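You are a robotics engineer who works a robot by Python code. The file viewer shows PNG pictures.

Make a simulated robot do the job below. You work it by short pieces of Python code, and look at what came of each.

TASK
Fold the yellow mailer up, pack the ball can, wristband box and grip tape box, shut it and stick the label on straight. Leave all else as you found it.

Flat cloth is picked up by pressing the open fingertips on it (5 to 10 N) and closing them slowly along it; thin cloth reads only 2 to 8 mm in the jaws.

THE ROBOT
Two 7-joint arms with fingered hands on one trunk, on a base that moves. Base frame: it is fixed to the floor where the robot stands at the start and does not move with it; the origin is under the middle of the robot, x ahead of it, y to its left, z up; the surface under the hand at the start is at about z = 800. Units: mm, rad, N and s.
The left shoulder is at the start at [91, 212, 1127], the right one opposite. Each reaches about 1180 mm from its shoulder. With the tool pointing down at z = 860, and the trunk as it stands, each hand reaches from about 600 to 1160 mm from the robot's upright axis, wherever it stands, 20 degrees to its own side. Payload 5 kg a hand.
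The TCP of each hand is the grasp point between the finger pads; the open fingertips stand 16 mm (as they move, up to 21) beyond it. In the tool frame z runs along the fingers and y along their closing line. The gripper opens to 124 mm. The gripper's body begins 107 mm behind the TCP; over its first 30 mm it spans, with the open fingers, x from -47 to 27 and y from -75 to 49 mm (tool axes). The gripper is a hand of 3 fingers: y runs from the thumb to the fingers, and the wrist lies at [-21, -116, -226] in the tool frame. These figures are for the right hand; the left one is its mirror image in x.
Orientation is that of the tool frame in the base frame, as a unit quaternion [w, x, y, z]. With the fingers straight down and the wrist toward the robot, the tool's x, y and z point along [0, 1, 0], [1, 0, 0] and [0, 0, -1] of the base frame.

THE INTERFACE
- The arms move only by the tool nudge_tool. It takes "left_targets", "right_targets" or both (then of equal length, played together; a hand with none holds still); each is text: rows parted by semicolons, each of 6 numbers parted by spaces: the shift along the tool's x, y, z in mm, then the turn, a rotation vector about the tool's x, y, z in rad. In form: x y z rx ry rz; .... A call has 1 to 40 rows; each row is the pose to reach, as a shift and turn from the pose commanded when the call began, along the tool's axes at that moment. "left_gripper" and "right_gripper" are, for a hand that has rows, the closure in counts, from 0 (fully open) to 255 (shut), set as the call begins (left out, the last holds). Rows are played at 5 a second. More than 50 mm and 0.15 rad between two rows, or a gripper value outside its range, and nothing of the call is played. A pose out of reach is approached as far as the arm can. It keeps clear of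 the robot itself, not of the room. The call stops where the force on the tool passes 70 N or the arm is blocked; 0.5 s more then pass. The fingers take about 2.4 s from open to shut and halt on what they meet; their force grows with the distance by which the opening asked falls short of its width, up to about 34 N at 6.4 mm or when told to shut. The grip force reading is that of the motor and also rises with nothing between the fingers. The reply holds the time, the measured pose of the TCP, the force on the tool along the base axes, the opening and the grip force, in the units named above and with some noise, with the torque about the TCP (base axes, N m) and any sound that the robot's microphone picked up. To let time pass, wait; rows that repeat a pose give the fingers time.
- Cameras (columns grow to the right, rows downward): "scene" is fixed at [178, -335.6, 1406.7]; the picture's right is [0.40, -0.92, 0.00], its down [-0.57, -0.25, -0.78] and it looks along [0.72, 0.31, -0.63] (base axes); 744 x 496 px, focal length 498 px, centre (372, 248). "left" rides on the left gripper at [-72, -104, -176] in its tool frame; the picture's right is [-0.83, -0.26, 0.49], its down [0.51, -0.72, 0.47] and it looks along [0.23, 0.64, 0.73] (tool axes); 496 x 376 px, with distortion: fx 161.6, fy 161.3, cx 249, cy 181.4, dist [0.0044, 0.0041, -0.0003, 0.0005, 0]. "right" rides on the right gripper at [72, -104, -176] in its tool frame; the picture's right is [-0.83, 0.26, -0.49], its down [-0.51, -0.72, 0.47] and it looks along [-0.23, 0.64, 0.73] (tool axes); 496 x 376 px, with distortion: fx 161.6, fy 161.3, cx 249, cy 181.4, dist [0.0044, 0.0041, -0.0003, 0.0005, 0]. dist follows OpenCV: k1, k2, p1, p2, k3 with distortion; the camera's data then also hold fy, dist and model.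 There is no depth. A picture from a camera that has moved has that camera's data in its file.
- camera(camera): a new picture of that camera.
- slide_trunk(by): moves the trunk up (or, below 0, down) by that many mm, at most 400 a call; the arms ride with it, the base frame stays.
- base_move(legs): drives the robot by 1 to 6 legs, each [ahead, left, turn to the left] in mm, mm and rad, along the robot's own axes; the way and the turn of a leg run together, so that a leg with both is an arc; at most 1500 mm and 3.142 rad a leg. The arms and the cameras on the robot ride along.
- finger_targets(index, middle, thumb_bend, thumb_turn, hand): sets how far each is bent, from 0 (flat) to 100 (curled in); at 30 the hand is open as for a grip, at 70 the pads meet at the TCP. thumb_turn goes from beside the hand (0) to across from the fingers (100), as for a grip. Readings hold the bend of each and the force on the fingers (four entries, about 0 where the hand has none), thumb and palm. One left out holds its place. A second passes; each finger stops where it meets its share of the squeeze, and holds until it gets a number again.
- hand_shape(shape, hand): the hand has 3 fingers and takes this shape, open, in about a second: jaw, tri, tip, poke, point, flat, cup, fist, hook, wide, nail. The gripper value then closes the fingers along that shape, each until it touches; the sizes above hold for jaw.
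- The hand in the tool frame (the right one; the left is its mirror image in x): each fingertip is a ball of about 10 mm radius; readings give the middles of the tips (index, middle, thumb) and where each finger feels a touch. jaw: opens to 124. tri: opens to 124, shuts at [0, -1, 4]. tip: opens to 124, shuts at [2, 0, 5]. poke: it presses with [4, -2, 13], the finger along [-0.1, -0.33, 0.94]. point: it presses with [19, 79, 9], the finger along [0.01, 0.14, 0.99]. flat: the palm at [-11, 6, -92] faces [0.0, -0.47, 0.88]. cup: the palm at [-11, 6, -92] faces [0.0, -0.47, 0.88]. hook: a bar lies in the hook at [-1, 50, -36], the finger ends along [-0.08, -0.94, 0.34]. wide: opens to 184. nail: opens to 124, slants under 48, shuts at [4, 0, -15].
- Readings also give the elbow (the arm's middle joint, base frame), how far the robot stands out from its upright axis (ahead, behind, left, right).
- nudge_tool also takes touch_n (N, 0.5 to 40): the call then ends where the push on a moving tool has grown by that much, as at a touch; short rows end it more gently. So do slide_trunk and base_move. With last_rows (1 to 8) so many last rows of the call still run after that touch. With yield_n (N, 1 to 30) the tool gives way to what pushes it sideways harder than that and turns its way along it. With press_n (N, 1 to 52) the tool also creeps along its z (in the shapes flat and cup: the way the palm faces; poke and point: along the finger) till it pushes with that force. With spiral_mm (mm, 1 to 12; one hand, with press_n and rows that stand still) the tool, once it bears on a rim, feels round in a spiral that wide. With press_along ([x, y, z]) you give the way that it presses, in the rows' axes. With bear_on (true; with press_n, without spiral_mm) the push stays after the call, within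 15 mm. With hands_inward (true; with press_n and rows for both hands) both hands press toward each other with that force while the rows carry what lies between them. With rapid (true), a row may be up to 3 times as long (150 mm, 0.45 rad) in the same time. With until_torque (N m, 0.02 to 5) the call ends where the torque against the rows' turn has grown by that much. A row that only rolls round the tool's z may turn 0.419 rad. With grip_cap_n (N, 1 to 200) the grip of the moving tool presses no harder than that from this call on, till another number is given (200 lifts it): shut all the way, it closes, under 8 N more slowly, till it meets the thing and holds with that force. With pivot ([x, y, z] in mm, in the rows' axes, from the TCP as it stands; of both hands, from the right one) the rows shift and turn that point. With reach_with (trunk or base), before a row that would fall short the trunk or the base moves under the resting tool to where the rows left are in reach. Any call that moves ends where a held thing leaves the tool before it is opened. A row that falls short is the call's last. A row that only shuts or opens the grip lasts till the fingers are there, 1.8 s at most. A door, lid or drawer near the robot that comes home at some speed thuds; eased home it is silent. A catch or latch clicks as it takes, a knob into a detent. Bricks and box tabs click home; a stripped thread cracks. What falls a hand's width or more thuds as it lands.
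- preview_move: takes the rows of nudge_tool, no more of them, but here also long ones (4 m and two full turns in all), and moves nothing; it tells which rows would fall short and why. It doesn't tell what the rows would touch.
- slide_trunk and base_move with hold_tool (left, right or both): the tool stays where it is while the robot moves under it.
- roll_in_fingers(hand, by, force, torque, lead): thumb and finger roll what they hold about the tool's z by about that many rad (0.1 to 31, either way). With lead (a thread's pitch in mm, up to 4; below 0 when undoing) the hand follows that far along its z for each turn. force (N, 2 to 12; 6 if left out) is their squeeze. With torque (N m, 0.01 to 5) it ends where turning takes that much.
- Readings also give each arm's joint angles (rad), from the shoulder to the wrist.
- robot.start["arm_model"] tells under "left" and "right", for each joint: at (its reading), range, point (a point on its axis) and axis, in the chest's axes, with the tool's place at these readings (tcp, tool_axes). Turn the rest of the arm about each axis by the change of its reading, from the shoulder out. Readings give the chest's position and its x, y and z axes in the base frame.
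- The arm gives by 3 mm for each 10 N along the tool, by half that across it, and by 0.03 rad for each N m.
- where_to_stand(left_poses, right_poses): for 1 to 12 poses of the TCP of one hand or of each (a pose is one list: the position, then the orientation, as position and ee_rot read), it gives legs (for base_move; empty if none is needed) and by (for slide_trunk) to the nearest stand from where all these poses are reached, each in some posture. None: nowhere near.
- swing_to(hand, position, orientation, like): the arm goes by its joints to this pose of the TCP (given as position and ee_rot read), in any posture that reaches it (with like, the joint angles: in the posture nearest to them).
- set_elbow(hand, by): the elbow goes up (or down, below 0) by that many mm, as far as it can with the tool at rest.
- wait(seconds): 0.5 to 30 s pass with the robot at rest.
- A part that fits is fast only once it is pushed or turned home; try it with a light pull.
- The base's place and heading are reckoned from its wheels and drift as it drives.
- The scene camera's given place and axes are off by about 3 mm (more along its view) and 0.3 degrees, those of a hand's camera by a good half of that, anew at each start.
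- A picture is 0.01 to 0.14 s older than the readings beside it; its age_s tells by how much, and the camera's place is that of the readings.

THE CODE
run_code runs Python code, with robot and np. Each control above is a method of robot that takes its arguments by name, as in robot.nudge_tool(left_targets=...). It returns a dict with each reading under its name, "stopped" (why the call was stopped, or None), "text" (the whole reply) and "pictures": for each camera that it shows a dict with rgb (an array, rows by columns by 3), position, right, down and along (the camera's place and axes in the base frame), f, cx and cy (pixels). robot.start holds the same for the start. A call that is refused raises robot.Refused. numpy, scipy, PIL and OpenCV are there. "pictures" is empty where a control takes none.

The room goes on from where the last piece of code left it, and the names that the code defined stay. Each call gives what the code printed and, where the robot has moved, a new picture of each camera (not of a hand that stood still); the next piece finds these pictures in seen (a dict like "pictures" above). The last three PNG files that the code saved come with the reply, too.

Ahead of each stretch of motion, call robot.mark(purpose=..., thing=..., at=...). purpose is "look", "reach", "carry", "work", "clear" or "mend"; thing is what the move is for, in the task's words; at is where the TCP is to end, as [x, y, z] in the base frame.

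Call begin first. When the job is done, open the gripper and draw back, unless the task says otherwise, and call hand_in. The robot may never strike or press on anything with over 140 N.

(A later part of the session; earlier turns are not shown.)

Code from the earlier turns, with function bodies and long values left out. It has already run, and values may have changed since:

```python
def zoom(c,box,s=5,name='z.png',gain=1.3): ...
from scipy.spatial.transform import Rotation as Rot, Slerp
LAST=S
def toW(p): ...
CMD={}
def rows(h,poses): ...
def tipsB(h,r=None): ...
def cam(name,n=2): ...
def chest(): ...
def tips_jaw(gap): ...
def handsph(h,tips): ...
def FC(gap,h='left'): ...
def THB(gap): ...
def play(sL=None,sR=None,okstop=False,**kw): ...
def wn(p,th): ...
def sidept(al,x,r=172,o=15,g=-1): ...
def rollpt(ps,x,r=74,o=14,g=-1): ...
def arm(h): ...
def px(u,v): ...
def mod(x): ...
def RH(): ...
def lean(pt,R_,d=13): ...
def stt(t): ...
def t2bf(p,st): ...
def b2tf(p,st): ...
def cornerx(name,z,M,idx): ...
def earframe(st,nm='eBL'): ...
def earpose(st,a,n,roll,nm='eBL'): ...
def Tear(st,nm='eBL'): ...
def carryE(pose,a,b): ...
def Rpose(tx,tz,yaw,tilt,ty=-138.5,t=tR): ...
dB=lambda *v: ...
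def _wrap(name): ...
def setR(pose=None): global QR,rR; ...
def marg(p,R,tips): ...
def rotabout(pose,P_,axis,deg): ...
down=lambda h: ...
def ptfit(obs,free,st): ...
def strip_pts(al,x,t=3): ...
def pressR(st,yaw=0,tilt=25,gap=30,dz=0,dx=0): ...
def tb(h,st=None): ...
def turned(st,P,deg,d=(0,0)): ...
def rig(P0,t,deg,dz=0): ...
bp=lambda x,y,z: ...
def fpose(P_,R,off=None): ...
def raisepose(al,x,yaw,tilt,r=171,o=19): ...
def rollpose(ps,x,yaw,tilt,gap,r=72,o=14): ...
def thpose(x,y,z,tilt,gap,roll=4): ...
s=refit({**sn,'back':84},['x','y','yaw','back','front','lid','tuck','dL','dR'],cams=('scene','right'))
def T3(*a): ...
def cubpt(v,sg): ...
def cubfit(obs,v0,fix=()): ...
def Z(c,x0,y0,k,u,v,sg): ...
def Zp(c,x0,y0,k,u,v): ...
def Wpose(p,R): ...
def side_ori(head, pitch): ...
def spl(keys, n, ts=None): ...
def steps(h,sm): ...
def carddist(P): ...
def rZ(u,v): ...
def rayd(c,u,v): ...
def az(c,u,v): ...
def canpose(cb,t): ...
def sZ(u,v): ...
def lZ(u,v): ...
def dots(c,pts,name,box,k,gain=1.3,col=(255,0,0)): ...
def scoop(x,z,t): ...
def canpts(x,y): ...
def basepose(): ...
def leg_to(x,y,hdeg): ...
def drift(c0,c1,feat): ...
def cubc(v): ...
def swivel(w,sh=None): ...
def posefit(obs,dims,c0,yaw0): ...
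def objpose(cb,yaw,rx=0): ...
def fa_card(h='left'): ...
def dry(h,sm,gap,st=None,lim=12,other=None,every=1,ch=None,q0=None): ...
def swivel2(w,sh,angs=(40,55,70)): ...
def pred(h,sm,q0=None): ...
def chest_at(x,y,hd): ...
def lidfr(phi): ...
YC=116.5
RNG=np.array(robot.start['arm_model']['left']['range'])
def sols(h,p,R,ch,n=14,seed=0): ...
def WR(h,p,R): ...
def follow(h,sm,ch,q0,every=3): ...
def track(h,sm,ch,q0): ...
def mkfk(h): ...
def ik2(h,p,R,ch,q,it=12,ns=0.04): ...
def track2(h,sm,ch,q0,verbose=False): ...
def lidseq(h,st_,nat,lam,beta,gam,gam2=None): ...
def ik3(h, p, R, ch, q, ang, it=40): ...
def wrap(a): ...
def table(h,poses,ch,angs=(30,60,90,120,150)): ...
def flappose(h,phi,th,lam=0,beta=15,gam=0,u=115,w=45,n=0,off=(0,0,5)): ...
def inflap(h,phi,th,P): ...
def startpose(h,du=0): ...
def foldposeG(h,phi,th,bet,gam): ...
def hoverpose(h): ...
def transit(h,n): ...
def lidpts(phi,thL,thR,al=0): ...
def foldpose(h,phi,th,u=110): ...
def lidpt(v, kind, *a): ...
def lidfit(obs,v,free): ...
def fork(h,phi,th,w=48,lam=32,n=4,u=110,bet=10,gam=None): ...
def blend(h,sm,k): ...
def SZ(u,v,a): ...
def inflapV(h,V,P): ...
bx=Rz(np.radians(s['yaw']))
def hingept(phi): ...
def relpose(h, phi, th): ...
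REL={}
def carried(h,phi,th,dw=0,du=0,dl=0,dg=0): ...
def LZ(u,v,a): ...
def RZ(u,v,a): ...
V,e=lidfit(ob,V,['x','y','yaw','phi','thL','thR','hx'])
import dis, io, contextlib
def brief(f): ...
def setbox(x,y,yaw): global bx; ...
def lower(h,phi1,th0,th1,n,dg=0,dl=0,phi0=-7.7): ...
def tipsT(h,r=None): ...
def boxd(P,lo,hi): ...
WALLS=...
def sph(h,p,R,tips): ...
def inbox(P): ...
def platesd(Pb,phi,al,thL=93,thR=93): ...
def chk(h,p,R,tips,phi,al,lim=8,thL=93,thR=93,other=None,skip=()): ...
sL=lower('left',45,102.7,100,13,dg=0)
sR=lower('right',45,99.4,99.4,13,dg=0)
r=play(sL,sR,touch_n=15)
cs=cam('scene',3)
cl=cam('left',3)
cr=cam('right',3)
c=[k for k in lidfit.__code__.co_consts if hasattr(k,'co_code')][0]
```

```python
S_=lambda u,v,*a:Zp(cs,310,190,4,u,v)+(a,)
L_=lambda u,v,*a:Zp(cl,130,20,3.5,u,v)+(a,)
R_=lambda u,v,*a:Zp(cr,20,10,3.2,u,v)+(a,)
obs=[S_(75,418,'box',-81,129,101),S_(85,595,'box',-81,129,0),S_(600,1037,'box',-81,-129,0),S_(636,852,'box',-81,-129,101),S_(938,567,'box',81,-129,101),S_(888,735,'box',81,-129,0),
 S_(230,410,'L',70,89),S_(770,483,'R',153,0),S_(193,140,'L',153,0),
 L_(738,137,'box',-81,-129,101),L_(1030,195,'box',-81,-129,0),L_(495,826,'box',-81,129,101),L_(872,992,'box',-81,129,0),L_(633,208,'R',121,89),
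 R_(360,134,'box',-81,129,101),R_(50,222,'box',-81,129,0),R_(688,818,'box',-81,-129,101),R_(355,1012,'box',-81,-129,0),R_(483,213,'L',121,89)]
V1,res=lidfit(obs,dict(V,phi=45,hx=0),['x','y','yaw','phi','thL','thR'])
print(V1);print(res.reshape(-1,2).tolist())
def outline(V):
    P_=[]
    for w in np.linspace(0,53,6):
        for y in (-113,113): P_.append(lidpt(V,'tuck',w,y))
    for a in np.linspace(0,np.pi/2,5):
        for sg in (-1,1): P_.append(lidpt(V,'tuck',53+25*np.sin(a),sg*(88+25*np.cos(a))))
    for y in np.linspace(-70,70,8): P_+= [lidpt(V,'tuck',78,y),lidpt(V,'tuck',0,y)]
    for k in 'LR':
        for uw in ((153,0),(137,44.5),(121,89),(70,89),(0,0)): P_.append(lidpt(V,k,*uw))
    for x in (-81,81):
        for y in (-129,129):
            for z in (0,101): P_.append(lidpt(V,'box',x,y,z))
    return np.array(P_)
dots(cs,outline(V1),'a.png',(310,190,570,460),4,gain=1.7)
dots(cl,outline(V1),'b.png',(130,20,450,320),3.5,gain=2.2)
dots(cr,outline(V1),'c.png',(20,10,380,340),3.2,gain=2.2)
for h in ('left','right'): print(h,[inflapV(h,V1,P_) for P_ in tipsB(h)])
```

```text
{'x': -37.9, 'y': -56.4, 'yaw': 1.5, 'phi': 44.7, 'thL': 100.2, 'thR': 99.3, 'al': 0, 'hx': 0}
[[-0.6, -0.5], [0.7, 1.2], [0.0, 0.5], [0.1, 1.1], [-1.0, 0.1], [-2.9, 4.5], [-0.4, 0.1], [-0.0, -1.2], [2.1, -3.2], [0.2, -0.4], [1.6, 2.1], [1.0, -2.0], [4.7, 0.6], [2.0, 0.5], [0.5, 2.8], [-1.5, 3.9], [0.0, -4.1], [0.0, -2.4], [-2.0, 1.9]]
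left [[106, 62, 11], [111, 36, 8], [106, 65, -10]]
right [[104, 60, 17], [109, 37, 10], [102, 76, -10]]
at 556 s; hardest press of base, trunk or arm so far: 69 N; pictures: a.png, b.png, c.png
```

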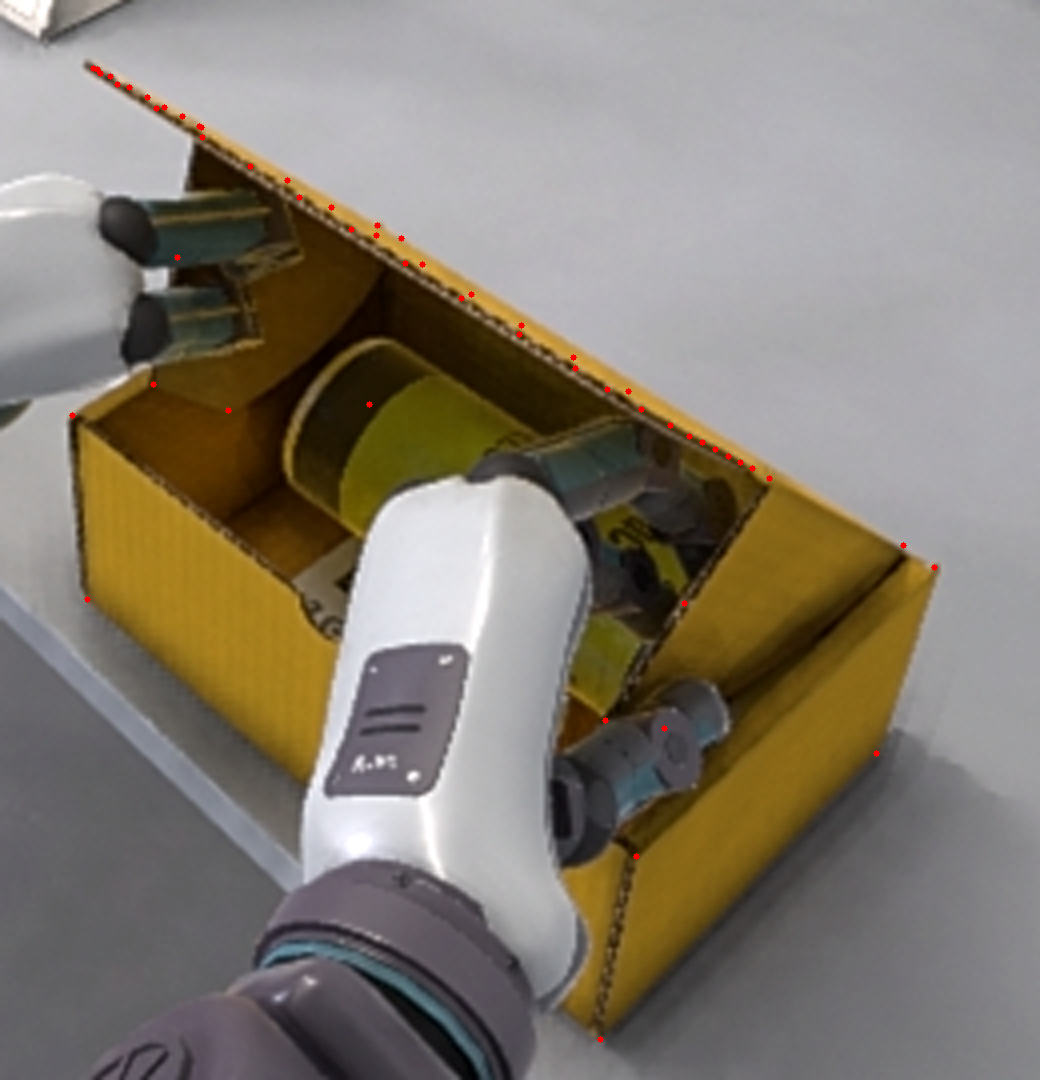

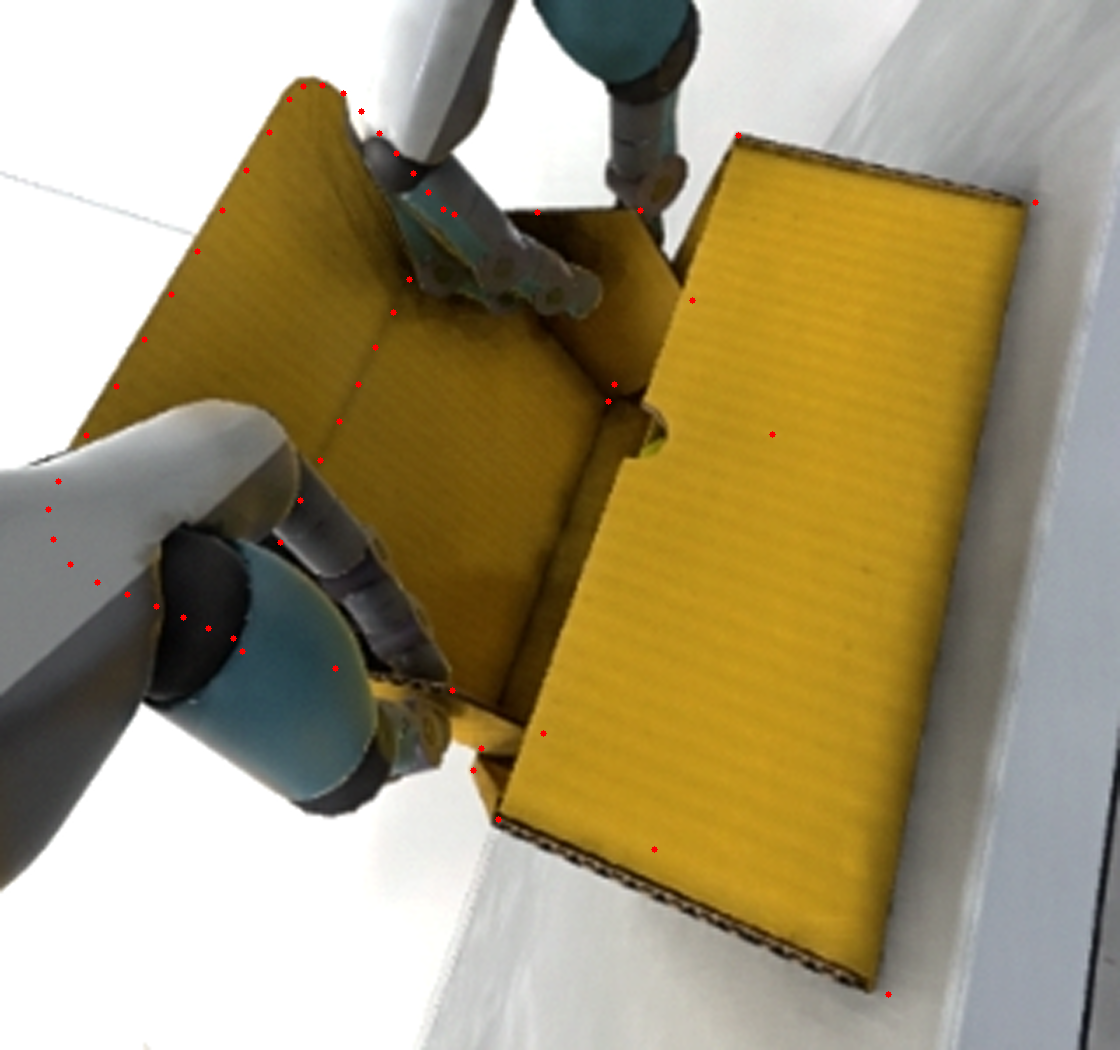

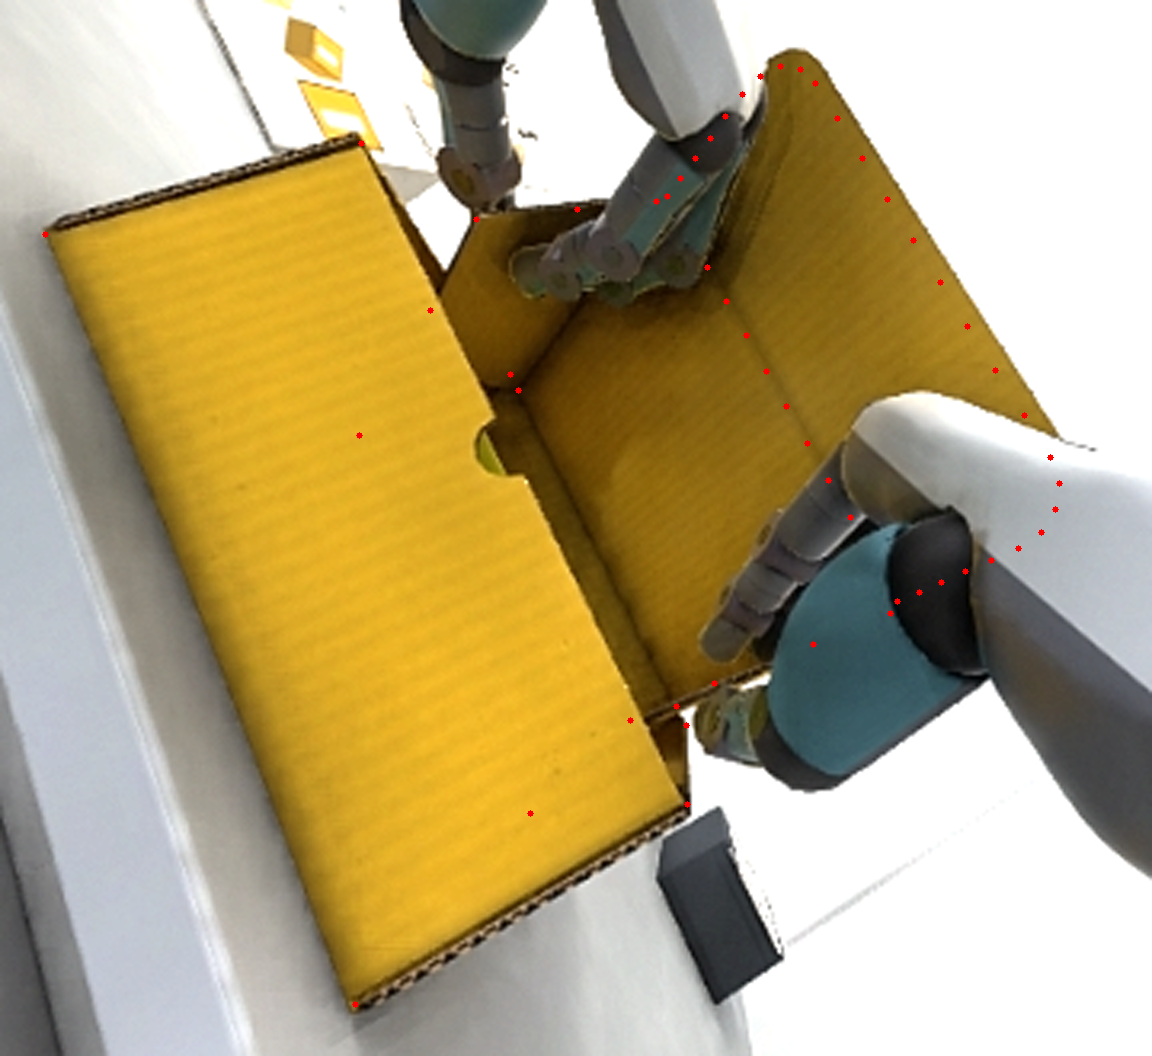

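```python
V=V1; setbox(V['x'],V['y'],V['yaw'])
from scipy.optimize import linprog
def feas(phi,al,Mt,Mh,mu,wt=55,ul=110,fb=1.3,ff=0.05):
    f=np.radians(phi);a=np.radians(al);th=f+a
    # vars Fn,Ft,N,T,fbx,Mf
    A=[[wt/1e3,0,0,0,0,0],
       [(wt+159*np.cos(a))/1e3,0.159*np.sin(a),ul/1e3,0,0,1],
       [-np.cos(th),-np.sin(th),-np.cos(f),-np.sin(f),1,0]]
    b=[Mt,Mh,0]
    U=[[-mu,1,0,0,0,0],[-mu,-1,0,0,0,0],[0,0,-mu,1,0,0],[0,0,-mu,-1,0,0]]
    r=linprog([0,0,1,0,0,0],A_ub=U,b_ub=[0]*4,A_eq=A,b_eq=b,bounds=[(0,None),(None,None),(0,None),(None,None),(-fb,fb),(-ff,ff)])
    return r.x.round(1) if r.success else None
for Mt,Mh in ((0.15,0.15),(0.25,0.25),(0.25,0.1),(0.35,0.25)):
    for ul in (80,110,135):
        row=[]
        for al in (50,60,70,78,85,95,105):
            mus=[m for m in (0.2,0.3,0.4,0.5,0.6,0.7,0.8,0.9,1.0,1.2,1.5,2) if feas(50,al,Mt,Mh,m,ul=ul) is not None]
            row.append(mus[0] if mus else None)
        print(Mt,Mh,ul,row)
print(RNG)
```

```text
0.15 0.15 80 [1.2, 0.8, 0.5, 0.4, 0.3, 0.2, 0.2]
0.15 0.15 110 [1.2, 0.9, 0.7, 0.5, 0.4, 0.2, 0.2]
0.15 0.15 135 [1.5, 1.2, 0.8, 0.6, 0.5, 0.3, 0.2]
0.25 0.25 80 [1.2, 0.9, 0.7, 0.6, 0.4, 0.3, 0.2]
0.25 0.25 110 [1.5, 1.2, 0.9, 0.7, 0.6, 0.5, 0.3]
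0.25 0.25 135 [2, 1.5, 1.0, 0.9, 0.7, 0.6, 0.4]
0.25 0.1 80 [2, 1.2, 1.0, 0.8, 0.7, 0.5, 0.4]
0.25 0.1 110 [2, 1.5, 1.2, 1.0, 0.8, 0.7, 0.5]
0.25 0.1 135 [2, 2, 1.5, 1.2, 1.0, 0.8, 0.6]
0.35 0.25 80 [1.5, 1.2, 0.9, 0.7, 0.6, 0.5, 0.3]
0.35 0.25 110 [2, 1.5, 1.2, 0.9, 0.8, 0.6, 0.5]
0.35 0.25 135 [2, 1.5, 1.2, 1.2, 0.9, 0.7, 0.6]
[[-1.15192  2.96706]
 [-0.40143  2.56563]
 [-2.56563  2.56563]
 [ 0.03491  2.51327]
 [-2.86234  2.86234]
 [-2.00713  2.00713]
 [-3.00197  3.00197]]
at 556 s; hardest press of base, trunk or arm so far: 69 N; pictures: none, as the robot has not moved
```

```python
def tuckfr(phi,al):
    H,eu,en=lidfr(phi);a=np.radians(al)
    ew=eu*np.cos(a)+en*np.sin(a); ni=-eu*np.sin(a)+en*np.cos(a)
    return H+eu*159,ew,ni
def tuckpose(phi,al,lam=0,gam=0,bet=0,wt=52,yy=100,n=0):
    A,ew,ni=tuckfr(phi,al); no=-ni; z=np.array([0,-1.,0])
    R=np.column_stack([np.cross(no,z),no,z])
    R=R@Rot.from_euler('y',bet,degrees=True).as_matrix()@Rot.from_euler('x',gam,degrees=True).as_matrix()
    R=Rot.from_euler('y',-lam,degrees=True).as_matrix()@R
    P_=A+ew*wt+np.array([0,yy,0])+ni*n
    return bp(*P_)-bx@R@np.array([0,0,4.]),bx@R
def intuck(P,phi,al):
    A,ew,ni=tuckfr(phi,al); d=inbox(P)-A
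    return np.c_[d@ew,d[:,1],d@ni].round(0).astype(int).tolist()
p,R=tuckpose(44.7,0,gam=5,bet=15);print(p.round(),R.round(2),WR('left',p,R).round())
print(tips_jaw(50),tips_jaw(3))
for al in (60,70,75,80,85):
  for gam in (0,6):
    for lam in (10,25):
      p,R=tuckpose(50,al,lam=lam,gam=gam,bet=0,wt=54,yy=102)
      print(al,gam,lam,chk('left',p,R,tips_jaw(3),50,al,lim=6,thL=89,skip=('tuck',)),WR('left',p,R).round())
```

```text
[-107.   46.  252.] [[ 0.67  0.73  0.14]
 [ 0.28 -0.07 -0.96]
 [-0.69  0.68 -0.24]] [-210.  276.  213.]
[[  8.5         35.           9.77069628]
 [-16.          35.           9.77069628]
 [  0.         -35.           7.77069628]] [[  8.5         11.5          5.37966557]
 [-16.          11.5          5.37966557]
 [  0.         -11.5          3.37966557]]
60 0 10 [] [-61. 275.  95.]
60 0 25 [] [-40. 276. 118.]
60 6 10 [] [-74. 286. 116.]
60 6 25 [] [-58. 286. 135.]
70 0 10 ['fL:th 2'] [-43. 276. 101.]
70 0 25 ['fL:th -1'] [-26. 276. 127.]
70 6 10 [] [-59. 286. 120.]
70 6 25 ['fL:th 4'] [-47. 286. 141.]
75 0 10 ['fL:th -1'] [-34. 276. 105.]
75 0 25 ['fL:th -3'] [-20. 276. 132.]
75 6 10 ['fL:th 3'] [-51. 286. 123.]
75 6 25 ['fL:th 1'] [-41. 286. 145.]
80 0 10 ['fL:th -4'] [-25. 276. 110.]
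80 0 25 ['fL:th -4'] [-14. 276. 139.]
80 6 10 ['fL:th 0'] [-45. 286. 126.]
80 6 25 ['fL:th -0'] [-36. 287. 149.]
85 0 10 ['fL:th -4'] [-18. 276. 116.]
85 0 25 ['fL:th -4'] [ -8. 276. 145.]
85 6 10 ['fL:th -1'] [-38. 287. 130.]
85 6 25 ['fL:th -1'] [-32. 287. 154.]
at 556 s; hardest press of base, trunk or arm so far: 69 N; pictures: none, as the robot has not moved
```

```python
ch=chest(); qL=np.array(LAST['left_joint angles']); qR=np.array(LAST['right_joint angles'])
p0,R0_=CMD['left']
H,eu,en=lidfr(44.7); euB=bx@eu; enB=bx@en; eyB=bx[:,1]
def planL(gam,bet):
    k1=(p0+euB*22+eyB*9+enB*4,R0_)
    k2=(p0+euB*52+eyB*14+enB*8,R0_)
    pe,Re=tuckpose(44.7,0,gam=gam,bet=bet,wt=54,yy=101)
    sl=Slerp([0,1],Rot.from_matrix([R0_,Re]))
    k3=(p0+euB*70+eyB*55+enB*14,sl(0.25).as_matrix())
    k4=(pe+eyB*55+enB*14,sl(0.75).as_matrix())
    k5=(pe+eyB*34,Re)
    return [(p0,R0_),k1,k2,k3,k4,k5,(pe,Re)]
def rollL(gam,bet,al1=78,lam1=22,ph0=44.7,ph1=50,n=14):
    out=[]
    for i in range(1,n+1):
        t=i/n
        out.append(tuckpose(ph0+(ph1-ph0)*t,al1*max(0,(t-0.08)/0.92),lam=lam1*min(1,t*2.5),gam=gam,bet=bet,wt=54,yy=101))
    return out
for gam in (0,6):
  for bet in (0,12,24):
    sm=spl(planL(gam,bet),None)+rollL(gam,bet)
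    p,R=sm[-1]
    print(gam,bet,len(sm),track2('left',sm,ch,qL),WR('left',p,R).round(),chk('left',p,R,tips_jaw(3),50,78,lim=6,thL=89,skip=('tuck',)),min(int((sph('left',p,R,tips_jaw(3))[1][:,2]-sph('left',p,R,tips_jaw(3))[2]).min()) for p,R in sm))
```

```text
0 0 33 (0.0, (0.13, 4, 4), 0.17, 495, [0.8, 0.2, -0.6, 1.6, -0.9, 1.4, 0.6]) [-18. 275. 130.] ['fL:th -5'] 35
0 12 31 (0.0, (0.12, 4, 6), 0.24, 459, [0.7, 0.1, -0.5, 1.6, -0.8, 1.4, 0.5]) [-42. 274.  88.] ['fL:th -5', 'table:cam 5'] 4
0 24 30 (0.0, (0.11, 4, 6), 0.53, 405, [0.7, 0.1, -0.5, 1.5, -0.8, 1.4, 0.3]) [-65. 263.  48.] ['fL:th -7', 'table:cam -20'] -22
6 0 33 (0.0, (0.12, 4, 5), 0.14, 547, [0.8, 0.3, -0.7, 1.7, -0.9, 1.3, 0.6]) [-40. 286. 142.] ['fL:th -1'] 45
6 12 31 (0.0, (0.11, 4, 6), 0.19, 511, [0.7, 0.2, -0.6, 1.7, -0.9, 1.3, 0.5]) [-65. 284.  99.] ['fL:th -1'] 12
6 24 30 (0.0, (0.1, 4, 7), 0.34, 448, [0.6, 0.1, -0.5, 1.6, -0.8, 1.3, 0.4]) [-89. 272.  56.] ['fL:th -3', 'table:cam -16'] -16
at 556 s; hardest press of base, trunk or arm so far: 69 N; pictures: none, as the robot has not moved
```

```python
def planL(gam=6,bet=0):
    k0=(p0+euB*4+eyB*9+enB*2,R0_)
    k1=(p0+euB*24+eyB*12+enB*5,R0_)
    k2=(p0+euB*52+eyB*16+enB*10,R0_)
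    pe,Re=tuckpose(44.7,0,gam=gam,bet=bet,wt=54,yy=101)
    sl=Slerp([0,1],Rot.from_matrix([R0_,Re]))
    k3=(p0+euB*72+eyB*58+enB*16,sl(0.27).as_matrix())
    k4=(pe+eyB*58+enB*16,sl(0.78).as_matrix())
    k5=(pe+eyB*36,Re)
    return [(p0,R0_),k0,k1,k2,k3,k4,k5,(pe,Re)]
ks=planL()
sm=spl(ks,24,ts=[0,3,5,7,11,17,20.5,24])
print(steps('left',sm),track2('left',sm,ch,qL))
tg=tips_jaw(30)
oth=('right',*CMD['right'],tipsT('right'))
for i,(p,R) in enumerate(sm): print(i,p.round(),chk('left',p,R,tg,44.7,0,lim=10,thL=89,thR=99,other=oth), round(float(np.min(carddist(sph('left',p,R,tg)[1][-3]))),0))
print(robot.preview_move(left_targets=rows('left',sm))['text'])
```

```text
(np.float64(15.4), 0.157) (0.0, (0.12, 4, 10), 0.16, 544, [0.8, 0.5, -0.9, 2.0, -0.3, 0.2, 1.9])
0 [-74.  50. 140.] ['wl:th 10', 'lid:midK -5', 'tuck:midK -2', 'fL:thT -4'] 549.0
1 [-76.  54. 140.] ['lid:midK -4', 'tuck:midK -2', 'fL:thT -1'] 549.0
2 [-78.  56. 141.] ['lid:midK -3', 'tuck:midK -2', 'fL:midT -3'] 550.0
3 [-85.  57. 145.] ['lid:midK -1', 'tuck:midK -2', 'fL:midT -4'] 556.0
4 [-95.  58. 153.] ['lid:mid 6', 'tuck:midK -0', 'fL:midT -6'] 566.0
5 [-107.   60.  162.] ['lid:mid 10', 'tuck:midK 2', 'fL:midT -5'] 579.0
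6 [-118.   62.  169.] ['tuck:midK 5', 'fL:midT 6'] 590.0
7 [-125.   70.  172.] ['tuck:midK 5'] 580.0
8 [-131.   84.  174.] ['tuck:midK 7'] 566.0
9 [-136.   97.  176.] [] 550.0
10 [-137.  103.  179.] [] 535.0
11 [-137.  104.  186.] [] 515.0
12 [-134.  104.  197.] [] 494.0
13 [-131.  104.  210.] [] 473.0
14 [-128.  104.  223.] [] 451.0
15 [-124.  104.  234.] [] 427.0
16 [-121.  104.  241.] [] 402.0
17 [-117.  102.  246.] [] 384.0
18 [-113.   95.  250.] [] 365.0
19 [-110.   87.  252.] [] 349.0
20 [-109.   79.  253.] [] 343.0
21 [-108.   69.  253.] [] 345.0
22 [-108.   59.  253.] [] 348.0
23 [-108.   47.  253.] [] 352.0
every row is in reach
left fingertips at the last pose, as now bent (base frame): [[632.0, -97.0, 1060.0], [654.0, -109.0, 1054.0], [626.0, -92.0, 1041.0]]
at 556 s; hardest press of base, trunk or arm so far: 69 N; pictures: scene
```

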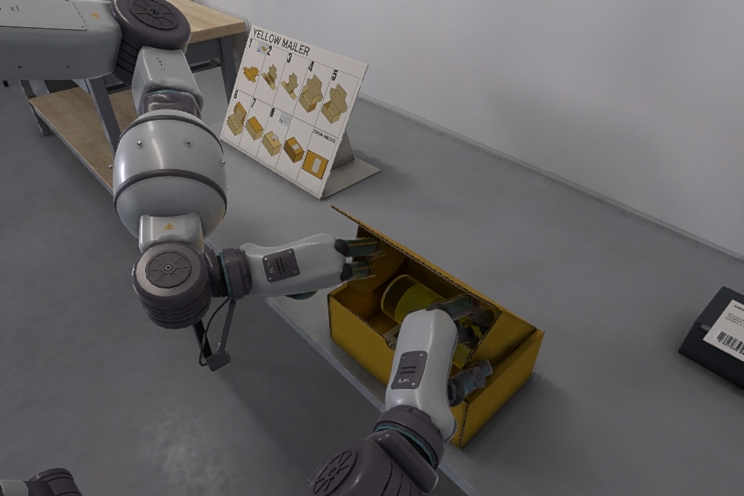

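```python
for h,th in (('left',V['thL']),('right',V['thR'])):
    o,F=relpose(h,V['phi'],th); p,R=CMD[h]; REL[h]=(F.T@(p-o),F.T@R); print(h,REL[h][0].round(1))
def planL(gam=6,bet=0,dl=-4):
    k0=carried('left',44.7,92,du=3,dw=1,dl=dl*0.7)
    k1=carried('left',44.7,90,du=22,dw=3,dl=dl)
    k2=carried('left',44.7,89,du=52,dw=7,dl=dl*0.7)
    pe,Re=tuckpose(44.7,0,gam=gam,bet=bet,wt=54,yy=101)
    sl=Slerp([0,1],Rot.from_matrix([k2[1],Re]))
    k3=(p0+euB*72+eyB*58+enB*16,sl(0.25).as_matrix())
    k4=(pe+eyB*58+enB*16,sl(0.78).as_matrix())
    k5=(pe+eyB*36,Re)
    return [(p0,R0_),k0,k1,k2,k3,k4,k5,(pe,Re)]
for dl in (-4,4):
    ks=planL(dl=dl)
    sm=spl(ks,26,ts=[0,3,5,7,11,19,22.5,26])
    print(dl,steps('left',sm),track2('left',sm,ch,qL))
    for i,(p,R) in enumerate(sm):
        c=chk('left',p,R,tg,44.7,0,lim=8,thL=89,thR=99,other=oth)
        if c: print(i,p.round(),c)
```

```text
left [108.3  56.2   2.5]
right [108.8  57.3   7.1]
-4 (np.float64(17.3), 0.126) (0.0, (0.11, 4, 10), 0.12, 549, [0.8, 0.5, -0.9, 2.0, -0.2, 0.2, 1.8])
0 [-74.  50. 139.] ['lid:midK -3', 'tuck:midK -0', 'fL:thT -3']
1 [-76.  53. 140.] ['lid:midK 0', 'tuck:midK 2', 'fL:thT 0']
2 [-78.  55. 140.] ['lid:midK 4', 'tuck:midK 4', 'fL:thT 3']
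3 [-83.  56. 144.] ['lid:midK 6', 'tuck:midK 6', 'fL:midT 4']
4 [-93.  56. 152.] ['tuck:midK 8', 'fL:midT 4']
5 [-105.   56.  162.] ['fL:midT 4']
4 (np.float64(17.3), 0.124) (0.0, (0.11, 4, 10), 0.12, 547, [0.8, 0.5, -0.9, 2.0, -0.3, 0.2, 1.8])
0 [-74.  50. 139.] ['lid:midK -4', 'tuck:midK -1', 'fL:thT -4']
1 [-76.  53. 140.] ['lid:midK -2', 'tuck:midK -0', 'fL:thT -1']
2 [-78.  55. 140.] ['lid:midK 0', 'tuck:midK 1', 'fL:midT 1']
3 [-83.  56. 144.] ['lid:midK 1', 'tuck:midK 1', 'fL:midT 0']
4 [-93.  56. 152.] ['lid:midK 7', 'tuck:midK 3', 'fL:midT -1']
5 [-105.   56.  162.] ['tuck:midK 5', 'fL:midT 0']
7 [-124.   64.  173.] ['tuck:midK 8']
8 [-131.   80.  175.] ['tuck:midK 7']
at 556 s; hardest press of base, trunk or arm so far: 69 N; pictures: none, as the robot has not moved
```

```python
sm=spl(planL(dl=-4),26,ts=[0,3,5,7,11,19,22.5,26])[:22]
robot.mark(purpose='reach',thing='tuck flap of the yellow mailer',at=toW(tuckpose(44.7,0,gam=6,wt=54,yy=101)[0]).tolist())
r=play(sm,None,left_gripper=213)
print(r['right_finger forces'],r['right_force'],np.round(tipsB('right')).tolist())
```

```text
t=562.4 stop=None
 left: B[-109.    86.1  252.7] F[-0.9 -0.7 -0.1] gap 30.5 g 0.1 elb[-490.  592.   38.] ff[0.1, 0.0, 0.0, 0.0, 0.0, 0.0] tips[[-99, 78, 276], [-80, 79, 258], [-127, 85, 233]]
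 right: B[ -70.8 -156.4  137.7] F[0.2 0.1 2.1] gap 13.1 g 0.5 elb[-737. -206.   74.] ff[0.1, 2.5, 0.0, 0.0, 2.3, 0.0] tips[[-67, -148, 135], [-54, -159, 154], [-78, -173, 119]]
   right_touch [None, [-20.9, 12.0, 6.4], [4.7, -18.3, 2.9]]
[0.1, 2.5, 0.0, 0.0, 2.3, 0.0] [0.2, 0.0, 2.1] [[-67.0, -148.0, 135.0], [-54.0, -159.0, 154.0], [-78.0, -173.0, 119.0]]
at 562 s; hardest press of base, trunk or arm so far: 69 N; pictures: scene, left
```

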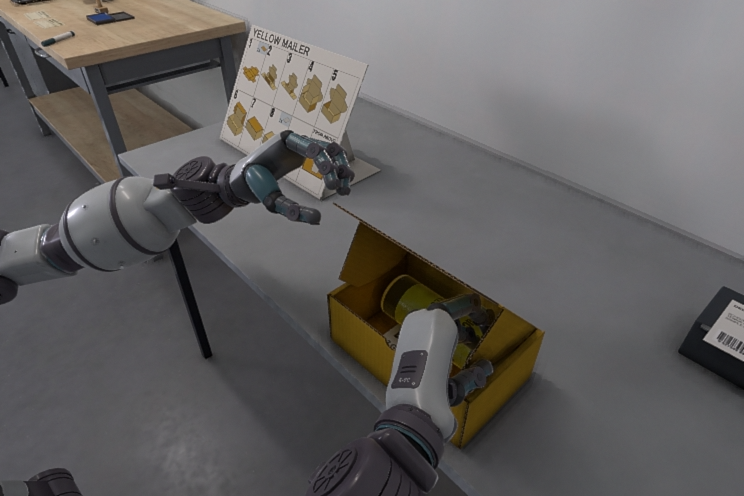

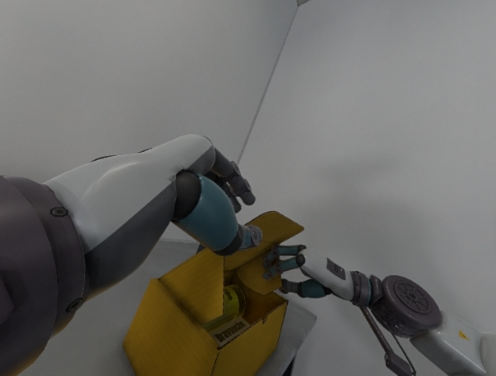

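```python
cs=cam('scene',3);cl=cam('left',3);cr=cam('right',3)
Vt=dict(V,thL=89)
dots(cs,np.vstack([outline(Vt),tipsB('left')]),'a.png',(280,150,570,460),3.4,gain=1.7)
dots(cl,np.vstack([outline(Vt),tipsB('left')]),'b.png',(110,150,340,376),4.5,gain=2.2)
dots(cr,np.vstack([outline(Vt),tipsB('left')]),'c.png',(20,0,380,340),3.0,gain=2.2)
print(r['left_joint angles'])
```

```text
[0.602, 0.36, -0.581, 2.056, -1.239, 0.375, 2.648]
at 562 s; hardest press of base, trunk or arm so far: 69 N; pictures: a.png, b.png, c.png
```

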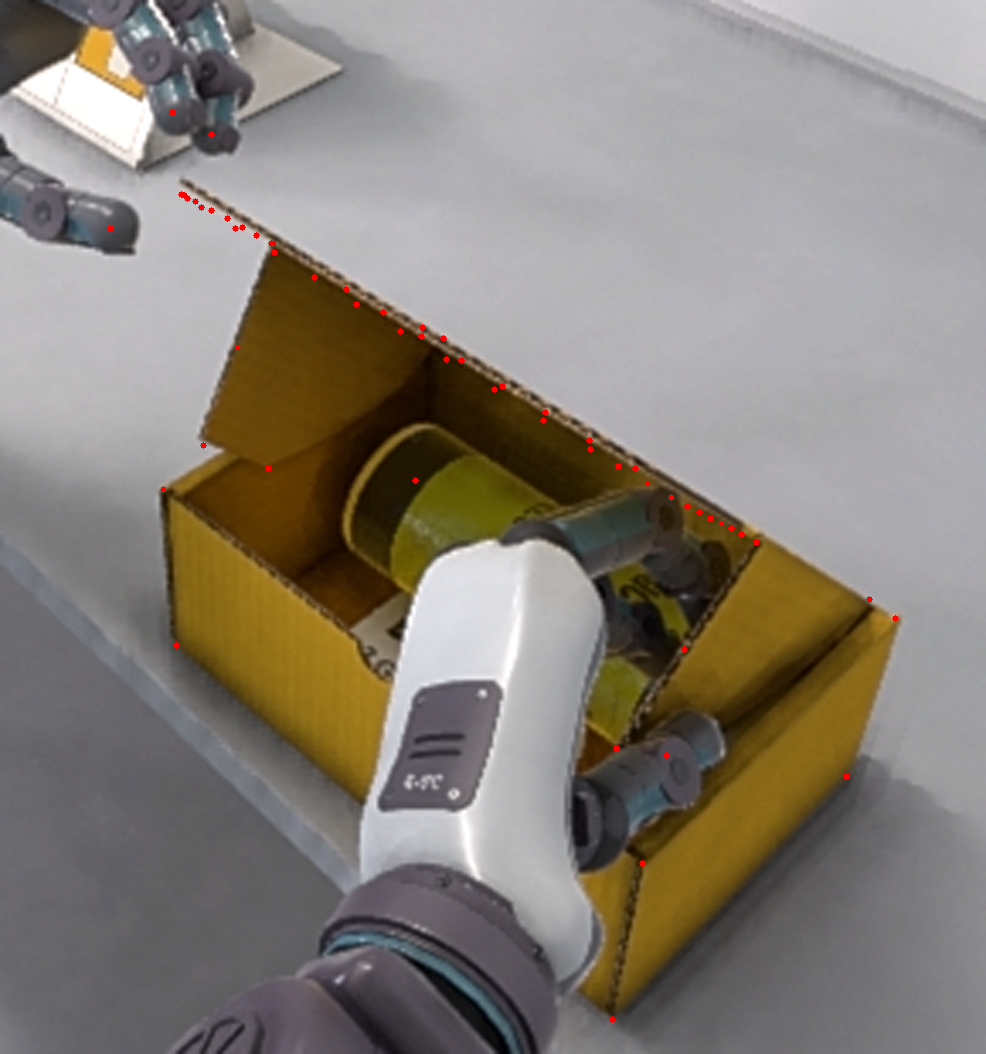

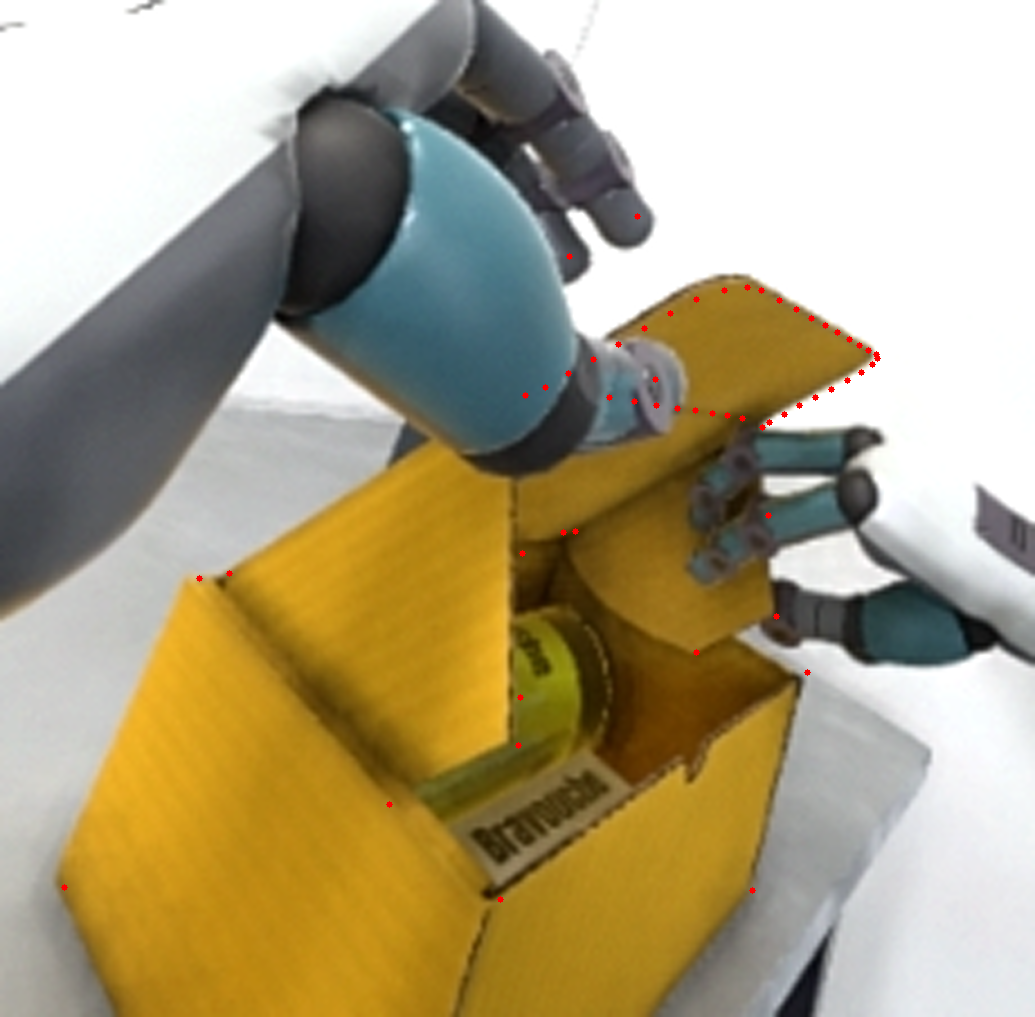

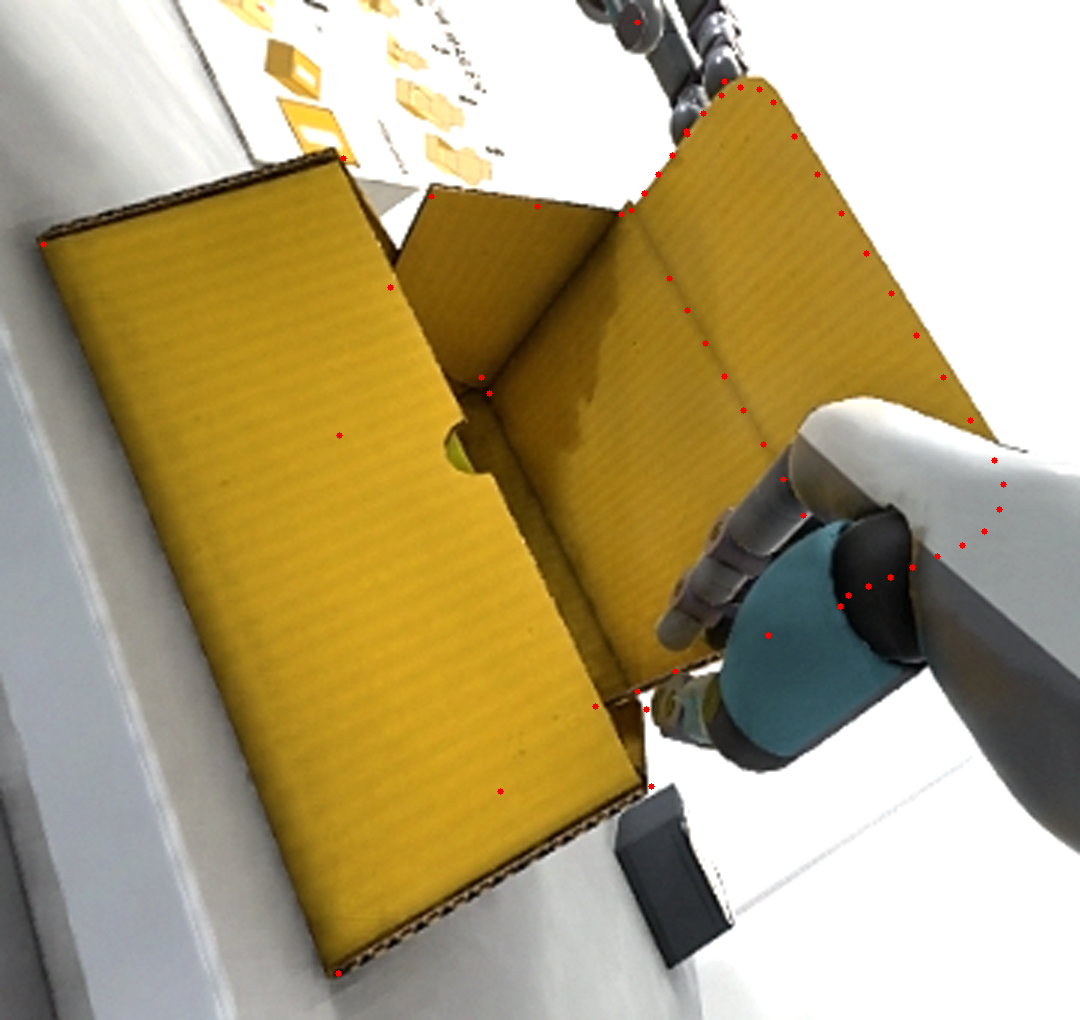

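```python
def fore(h,sm,q0=None,every=2,ch=None):
    ch=ch or chest(); q=np.array(LAST[h+'_joint angles'] if q0 is None else q0,float); out=[]
    for i,(p,R) in enumerate(sm):
        q,e,JJ=ik2(h,p,R,ch,q,it=20)
        E=np.array(JJ[3]);W=WR(h,p,R); t=np.linspace(0,1,25)[:,None]; Q=E+(W-E)*t
        d=boxd(Q,(-142,-520,-30),(567,900,0)).min()-74
        if i%every==0 or i==len(sm)-1: print(i,'e',round(e,1),np.round(q,2),'E',E.round(),'W',W.round(),'table',round(d))
    return q
sm=spl([CMD['left'],tuckpose(44,0,gam=6,wt=54,yy=101)],4)+rollL(6,0,ph0=44)
fore('left',sm)
print(robot.preview_move(left_targets=rows('left',sm))['text'])
```

```text
0 e 0.0 [ 0.68  0.44 -0.7   2.05 -1.01  0.26  2.47] E [-459.  623.   56.] W [-168.  314.  180.] table 102
2 e 0.0 [ 0.76  0.46 -0.81  2.02 -0.68  0.18  2.2 ] E [-431.  630.   70.] W [-165.  293.  177.] table 99
4 e 0.0 [ 0.76  0.44 -0.82  1.99 -0.54  0.23  2.  ] E [-426.  619.   67.] W [-159.  282.  171.] table 91
6 e 0.0 [ 0.71  0.36 -0.72  1.91 -0.59  0.5   1.71] E [-442.  587.   49.] W [-137.  283.  150.] table 67
8 e 0.0 [ 0.71  0.31 -0.67  1.83 -0.64  0.76  1.44] E [-438.  565.   43.] W [-110.  284.  138.] table 50
10 e 0.0 [ 0.74  0.29 -0.66  1.78 -0.68  0.93  1.24] E [-428.  557.   45.] W [-91. 284. 133.] table 42
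12 e 0.0 [ 0.77  0.29 -0.67  1.74 -0.72  1.04  1.06] E [-415.  556.   50.] W [-76. 285. 131.] table 38
14 e 0.0 [ 0.8   0.29 -0.69  1.71 -0.76  1.14  0.88] E [-400.  558.   58.] W [-60. 285. 133.] table 38
16 e 0.0 [ 0.85  0.31 -0.72  1.68 -0.8   1.21  0.7 ] E [-382.  565.   68.] W [-46. 285. 138.] table 42
17 e 0.0 [ 0.87  0.32 -0.74  1.67 -0.82  1.23  0.61] E [-373.  569.   75.] W [-40. 286. 142.] table 45
every row is in reach
left fingertips at the last pose, as now bent (base frame): [[596.0, -87.0, 975.0], [607.0, -92.0, 997.0], [643.0, -100.0, 958.0]]
at 562 s; hardest press of base, trunk or arm so far: 69 N; pictures: scene
```

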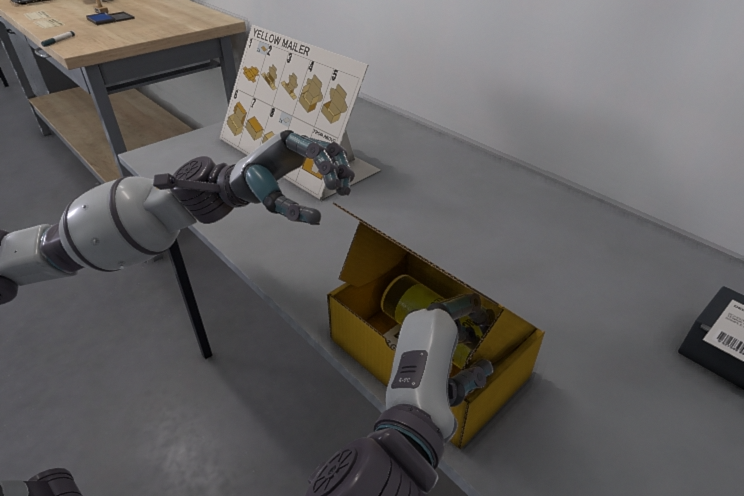

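```python
PH0=44.0
pe=tuckpose(PH0,0,gam=6,wt=54,yy=100)
r=play(spl([CMD['left'],pe],4),None)
print(intuck(tipsB('left'),PH0,0))
r=play([pe],None,left_gripper=255,grip_cap_n=200)
print(intuck(tipsB('left'),PH0,0),r['left_fingertips'],r['left_joint angles'],r['right_finger forces'],r['right_force'])
```

```text
t=563.8 stop=None
 left: B[-106.    43.5  255.8] F[ 0.6  0.2 -0.3] gap 30.5 g 0.0 elb[-474.  560.   30.] ff[0.1, 0.1, 0.0, 0.0, 0.0, 0.0] tips[[-95, 36, 279], [-77, 36, 260], [-125, 42, 237]]
 right: B[ -70.9 -156.7  137.5] F[-0.7  0.1  0.5] gap 13.1 g 0.9 elb[-737. -206.   74.] ff[0.0, 3.0, 0.1, 0.0, 2.5, 0.0] tips[[-67, -148, 135], [-54, -159, 154], [-78, -173, 119]]
   right_touch [None, [-21.3, 12.4, 5.4], [5.4, -18.4, 3.7]]
[[64, 94, -26], [38, 94, -25], [55, 100, 25]]
t=565.6 stop=None
 left: B[-106.5   43.8  256.3] F[ 0.8 -1.5  1. ] gap 0.1 g 33.9 elb[-474.  560.   29.] ff[22.3, 9.1, 0.0, 0.1, 31.8, 0.0] tips[[-107, 38, 267], [-91, 40, 250], [-114, 42, 249]]
 right: B[ -70.8 -157.   137.6] F[0.4 0.5 1.9] gap 13.1 g 0.6 elb[-737. -207.   74.] ff[0.0, 3.3, 0.1, 0.0, 2.6, 0.0] tips[[-67, -149, 135], [-54, -160, 154], [-78, -174, 119]]
   left_mean force [-0.27, -0.12, 0.06]
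   left_touch [[-7.9, 0.8, 5.3], [14.7, 1.0, 4.8], [0.4, -1.8, 2.6]]
   right_mean force [0.1, 0.51, 1.51]
   right_touch [None, [-20.4, 11.6, 5.4], [4.6, -17.4, 3.2]]
[[63, 96, -9], [40, 97, -8], [56, 100, 9]] [[-7.9, 7.6, 5.3], [15.0, 7.0, 4.0], [-0.1, -10.0, 2.8]] [0.634, 0.293, -0.642, 2.009, -1.243, 0.33, 2.662] [0.0, 3.3, 0.1, 0.0, 2.6, 0.0] [0.6, 0.3, 1.9]
at 566 s; hardest press of base, trunk or arm so far: 69 N; pictures: scene, left
```

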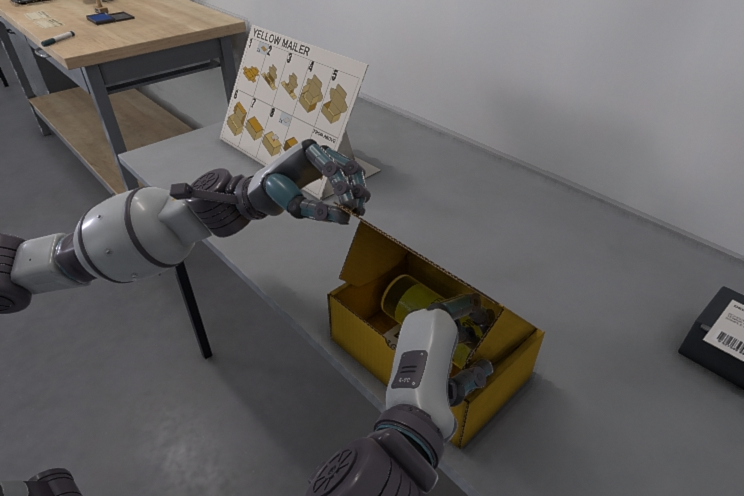

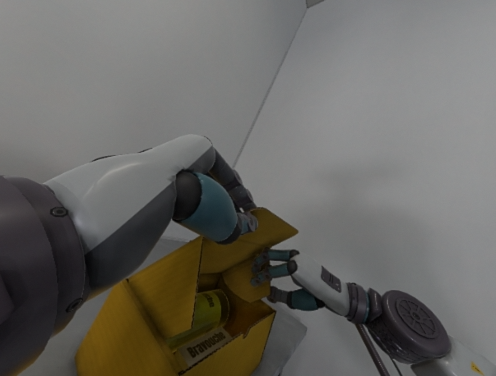

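```python
def strad(phi,al,yaw=0,roll=0,wt=55,ul=92,y0=0,r=10.5):
    A,ew,ni=tuckfr(phi,al); H,eu,en=lidfr(phi)
    T=A+ew*wt-ni*r; F_=H+eu*ul-en*r
    d=F_-T; L=np.linalg.norm(d); dy=L*np.tan(np.radians(yaw))
    T=T+[0,y0-dy/2,0]; F_=F_+[0,y0+dy/2,0]; d=F_-T; L=np.linalg.norm(d); y=d/L
    z=np.array([0,0,-1.]); z=z-y*(z@y); z/=np.linalg.norm(z)
    R=np.column_stack([np.cross(y,z),y,z])@Rot.from_euler('y',roll,degrees=True).as_matrix()
    gap=L-20; tj=tips_jaw(gap); mid=np.array([0,0,(tj[0,2]+tj[2,2])/2])
    return (bp(*((T+F_)/2))-bx@R@mid,bx@R),gap
ch=chest(); qR=np.array(LAST['right_joint angles'])
p0,R0_=CMD['right']; H,eu,en=lidfr(44.3); euB=bx@eu; enB=bx@en; eyB=bx[:,1]
o,F=relpose('right',44.3,99.3); REL['right']=(F.T@(p0-o),F.T@R0_)
print(REL['right'][0].round(1))
tg=tips_jaw(28)
for dl in (-8,-4,0):
  print(dl)
  for th,du,dw in ((96,4,-1),(93,8,-1),(90,16,-1),(89,28,1),(89,42,4),(89,56,8)):
    p,R=carried('right',44.3,th,du=du,dw=dw,dl=dl)
    print('  ',th,du,p.round(),chk('right',p,R,tg,44.3,0,lim=8,thL=89,thR=89))
for yaw,roll in ((0,0),(0,15),(0,25),(10,15),(20,0)):
    for phi,al in ((50,78),(52,106),(67,104)):
        (p,R),g=strad(phi,al,yaw,roll); W=WR('right',p,R)
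        print(yaw,roll,phi,al,p.round(),round(g),W.round(),round(np.linalg.norm(W-[-625,22,480])))
```

```text
[108.4  58.1   7. ]
-8
   96 4 [ -72. -161.  142.] ['lid:midK -2', 'tuck:midK -1', 'fR:thT -8']
   93 8 [ -75. -164.  145.] ['lid:midK 1', 'tuck:midK 1', 'fR:thT -5']
   90 16 [ -81. -167.  150.] ['lid:midK 4', 'tuck:midK 3', 'fR:thT -1']
   89 28 [ -91. -168.  157.] ['tuck:midK 6', 'fR:thT 0']
   89 42 [-103. -169.  165.] ['fR:midT 6']
   89 56 [-115. -169.  172.] []
-4
   96 4 [ -72. -161.  142.] ['lid:midK -4', 'tuck:midK -3', 'fR:thT -9']
   93 8 [ -75. -164.  145.] ['lid:midK -2', 'tuck:midK -2', 'fR:thT -6']
   90 16 [ -81. -167.  150.] ['lid:midK 2', 'tuck:midK 1', 'fR:thT -2']
   89 28 [ -91. -168.  157.] ['lid:mid 8', 'tuck:midK 3', 'fR:thT -1']
   89 42 [-103. -169.  165.] ['tuck:midK 6', 'fR:midT 5']
   89 56 [-115. -169.  172.] []
0
   96 4 [ -72. -161.  142.] ['lid:midK -6', 'tuck:midK -5', 'fR:thT -10']
   93 8 [ -75. -164.  145.] ['lid:midK -4', 'tuck:midK -4', 'fR:thT -7']
   90 16 [ -81. -167.  150.] ['lid:midK 0', 'tuck:midK -2', 'fR:thT -3']
   89 28 [ -91. -168.  157.] ['lid:mid 6', 'tuck:midK 1', 'fR:thT -2']
   89 42 [-103. -169.  165.] ['tuck:midK 4', 'fR:midT 3']
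   89 56 [-115. -169.  172.] ['tuck:midK 8']
0 0 50 78 [-73. -57. 181.] 88 [-168.  -81.  416.] 473
0 0 52 106 [-68. -57. 168.] 71 [-217.  -82.  373.] 434
0 0 67 104 [-82. -58. 137.] 72 [-277.  -84.  299.] 406
0 15 50 78 [-73. -59. 181.] 88 [-168. -141.  403.] 491
0 15 52 106 [-68. -59. 167.] 71 [-214. -142.  360.] 459
0 15 67 104 [-82. -60. 136.] 72 [-270. -144.  287.] 437
0 25 50 78 [-73. -61. 180.] 88 [-168. -178.  385.] 507
0 25 52 106 [-68. -61. 167.] 71 [-210. -179.  342.] 481
0 25 67 104 [-82. -61. 136.] 72 [-262. -181.  271.] 465
10 15 50 78 [-73. -59. 180.] 90 [-152. -156.  402.] 511
10 15 52 106 [-68. -60. 167.] 72 [-196. -166.  360.] 484
10 15 67 104 [-82. -60. 136.] 74 [-250. -178.  288.] 467
20 0 50 78 [-73. -57. 180.] 95 [-156. -112.  415.] 493
20 0 52 106 [-68. -58. 167.] 77 [-197. -132.  374.] 467
20 0 67 104 [-82. -59. 137.] 78 [-249. -153.  304.] 450
at 566 s; hardest press of base, trunk or arm so far: 69 N; pictures: none, as the robot has not moved
```

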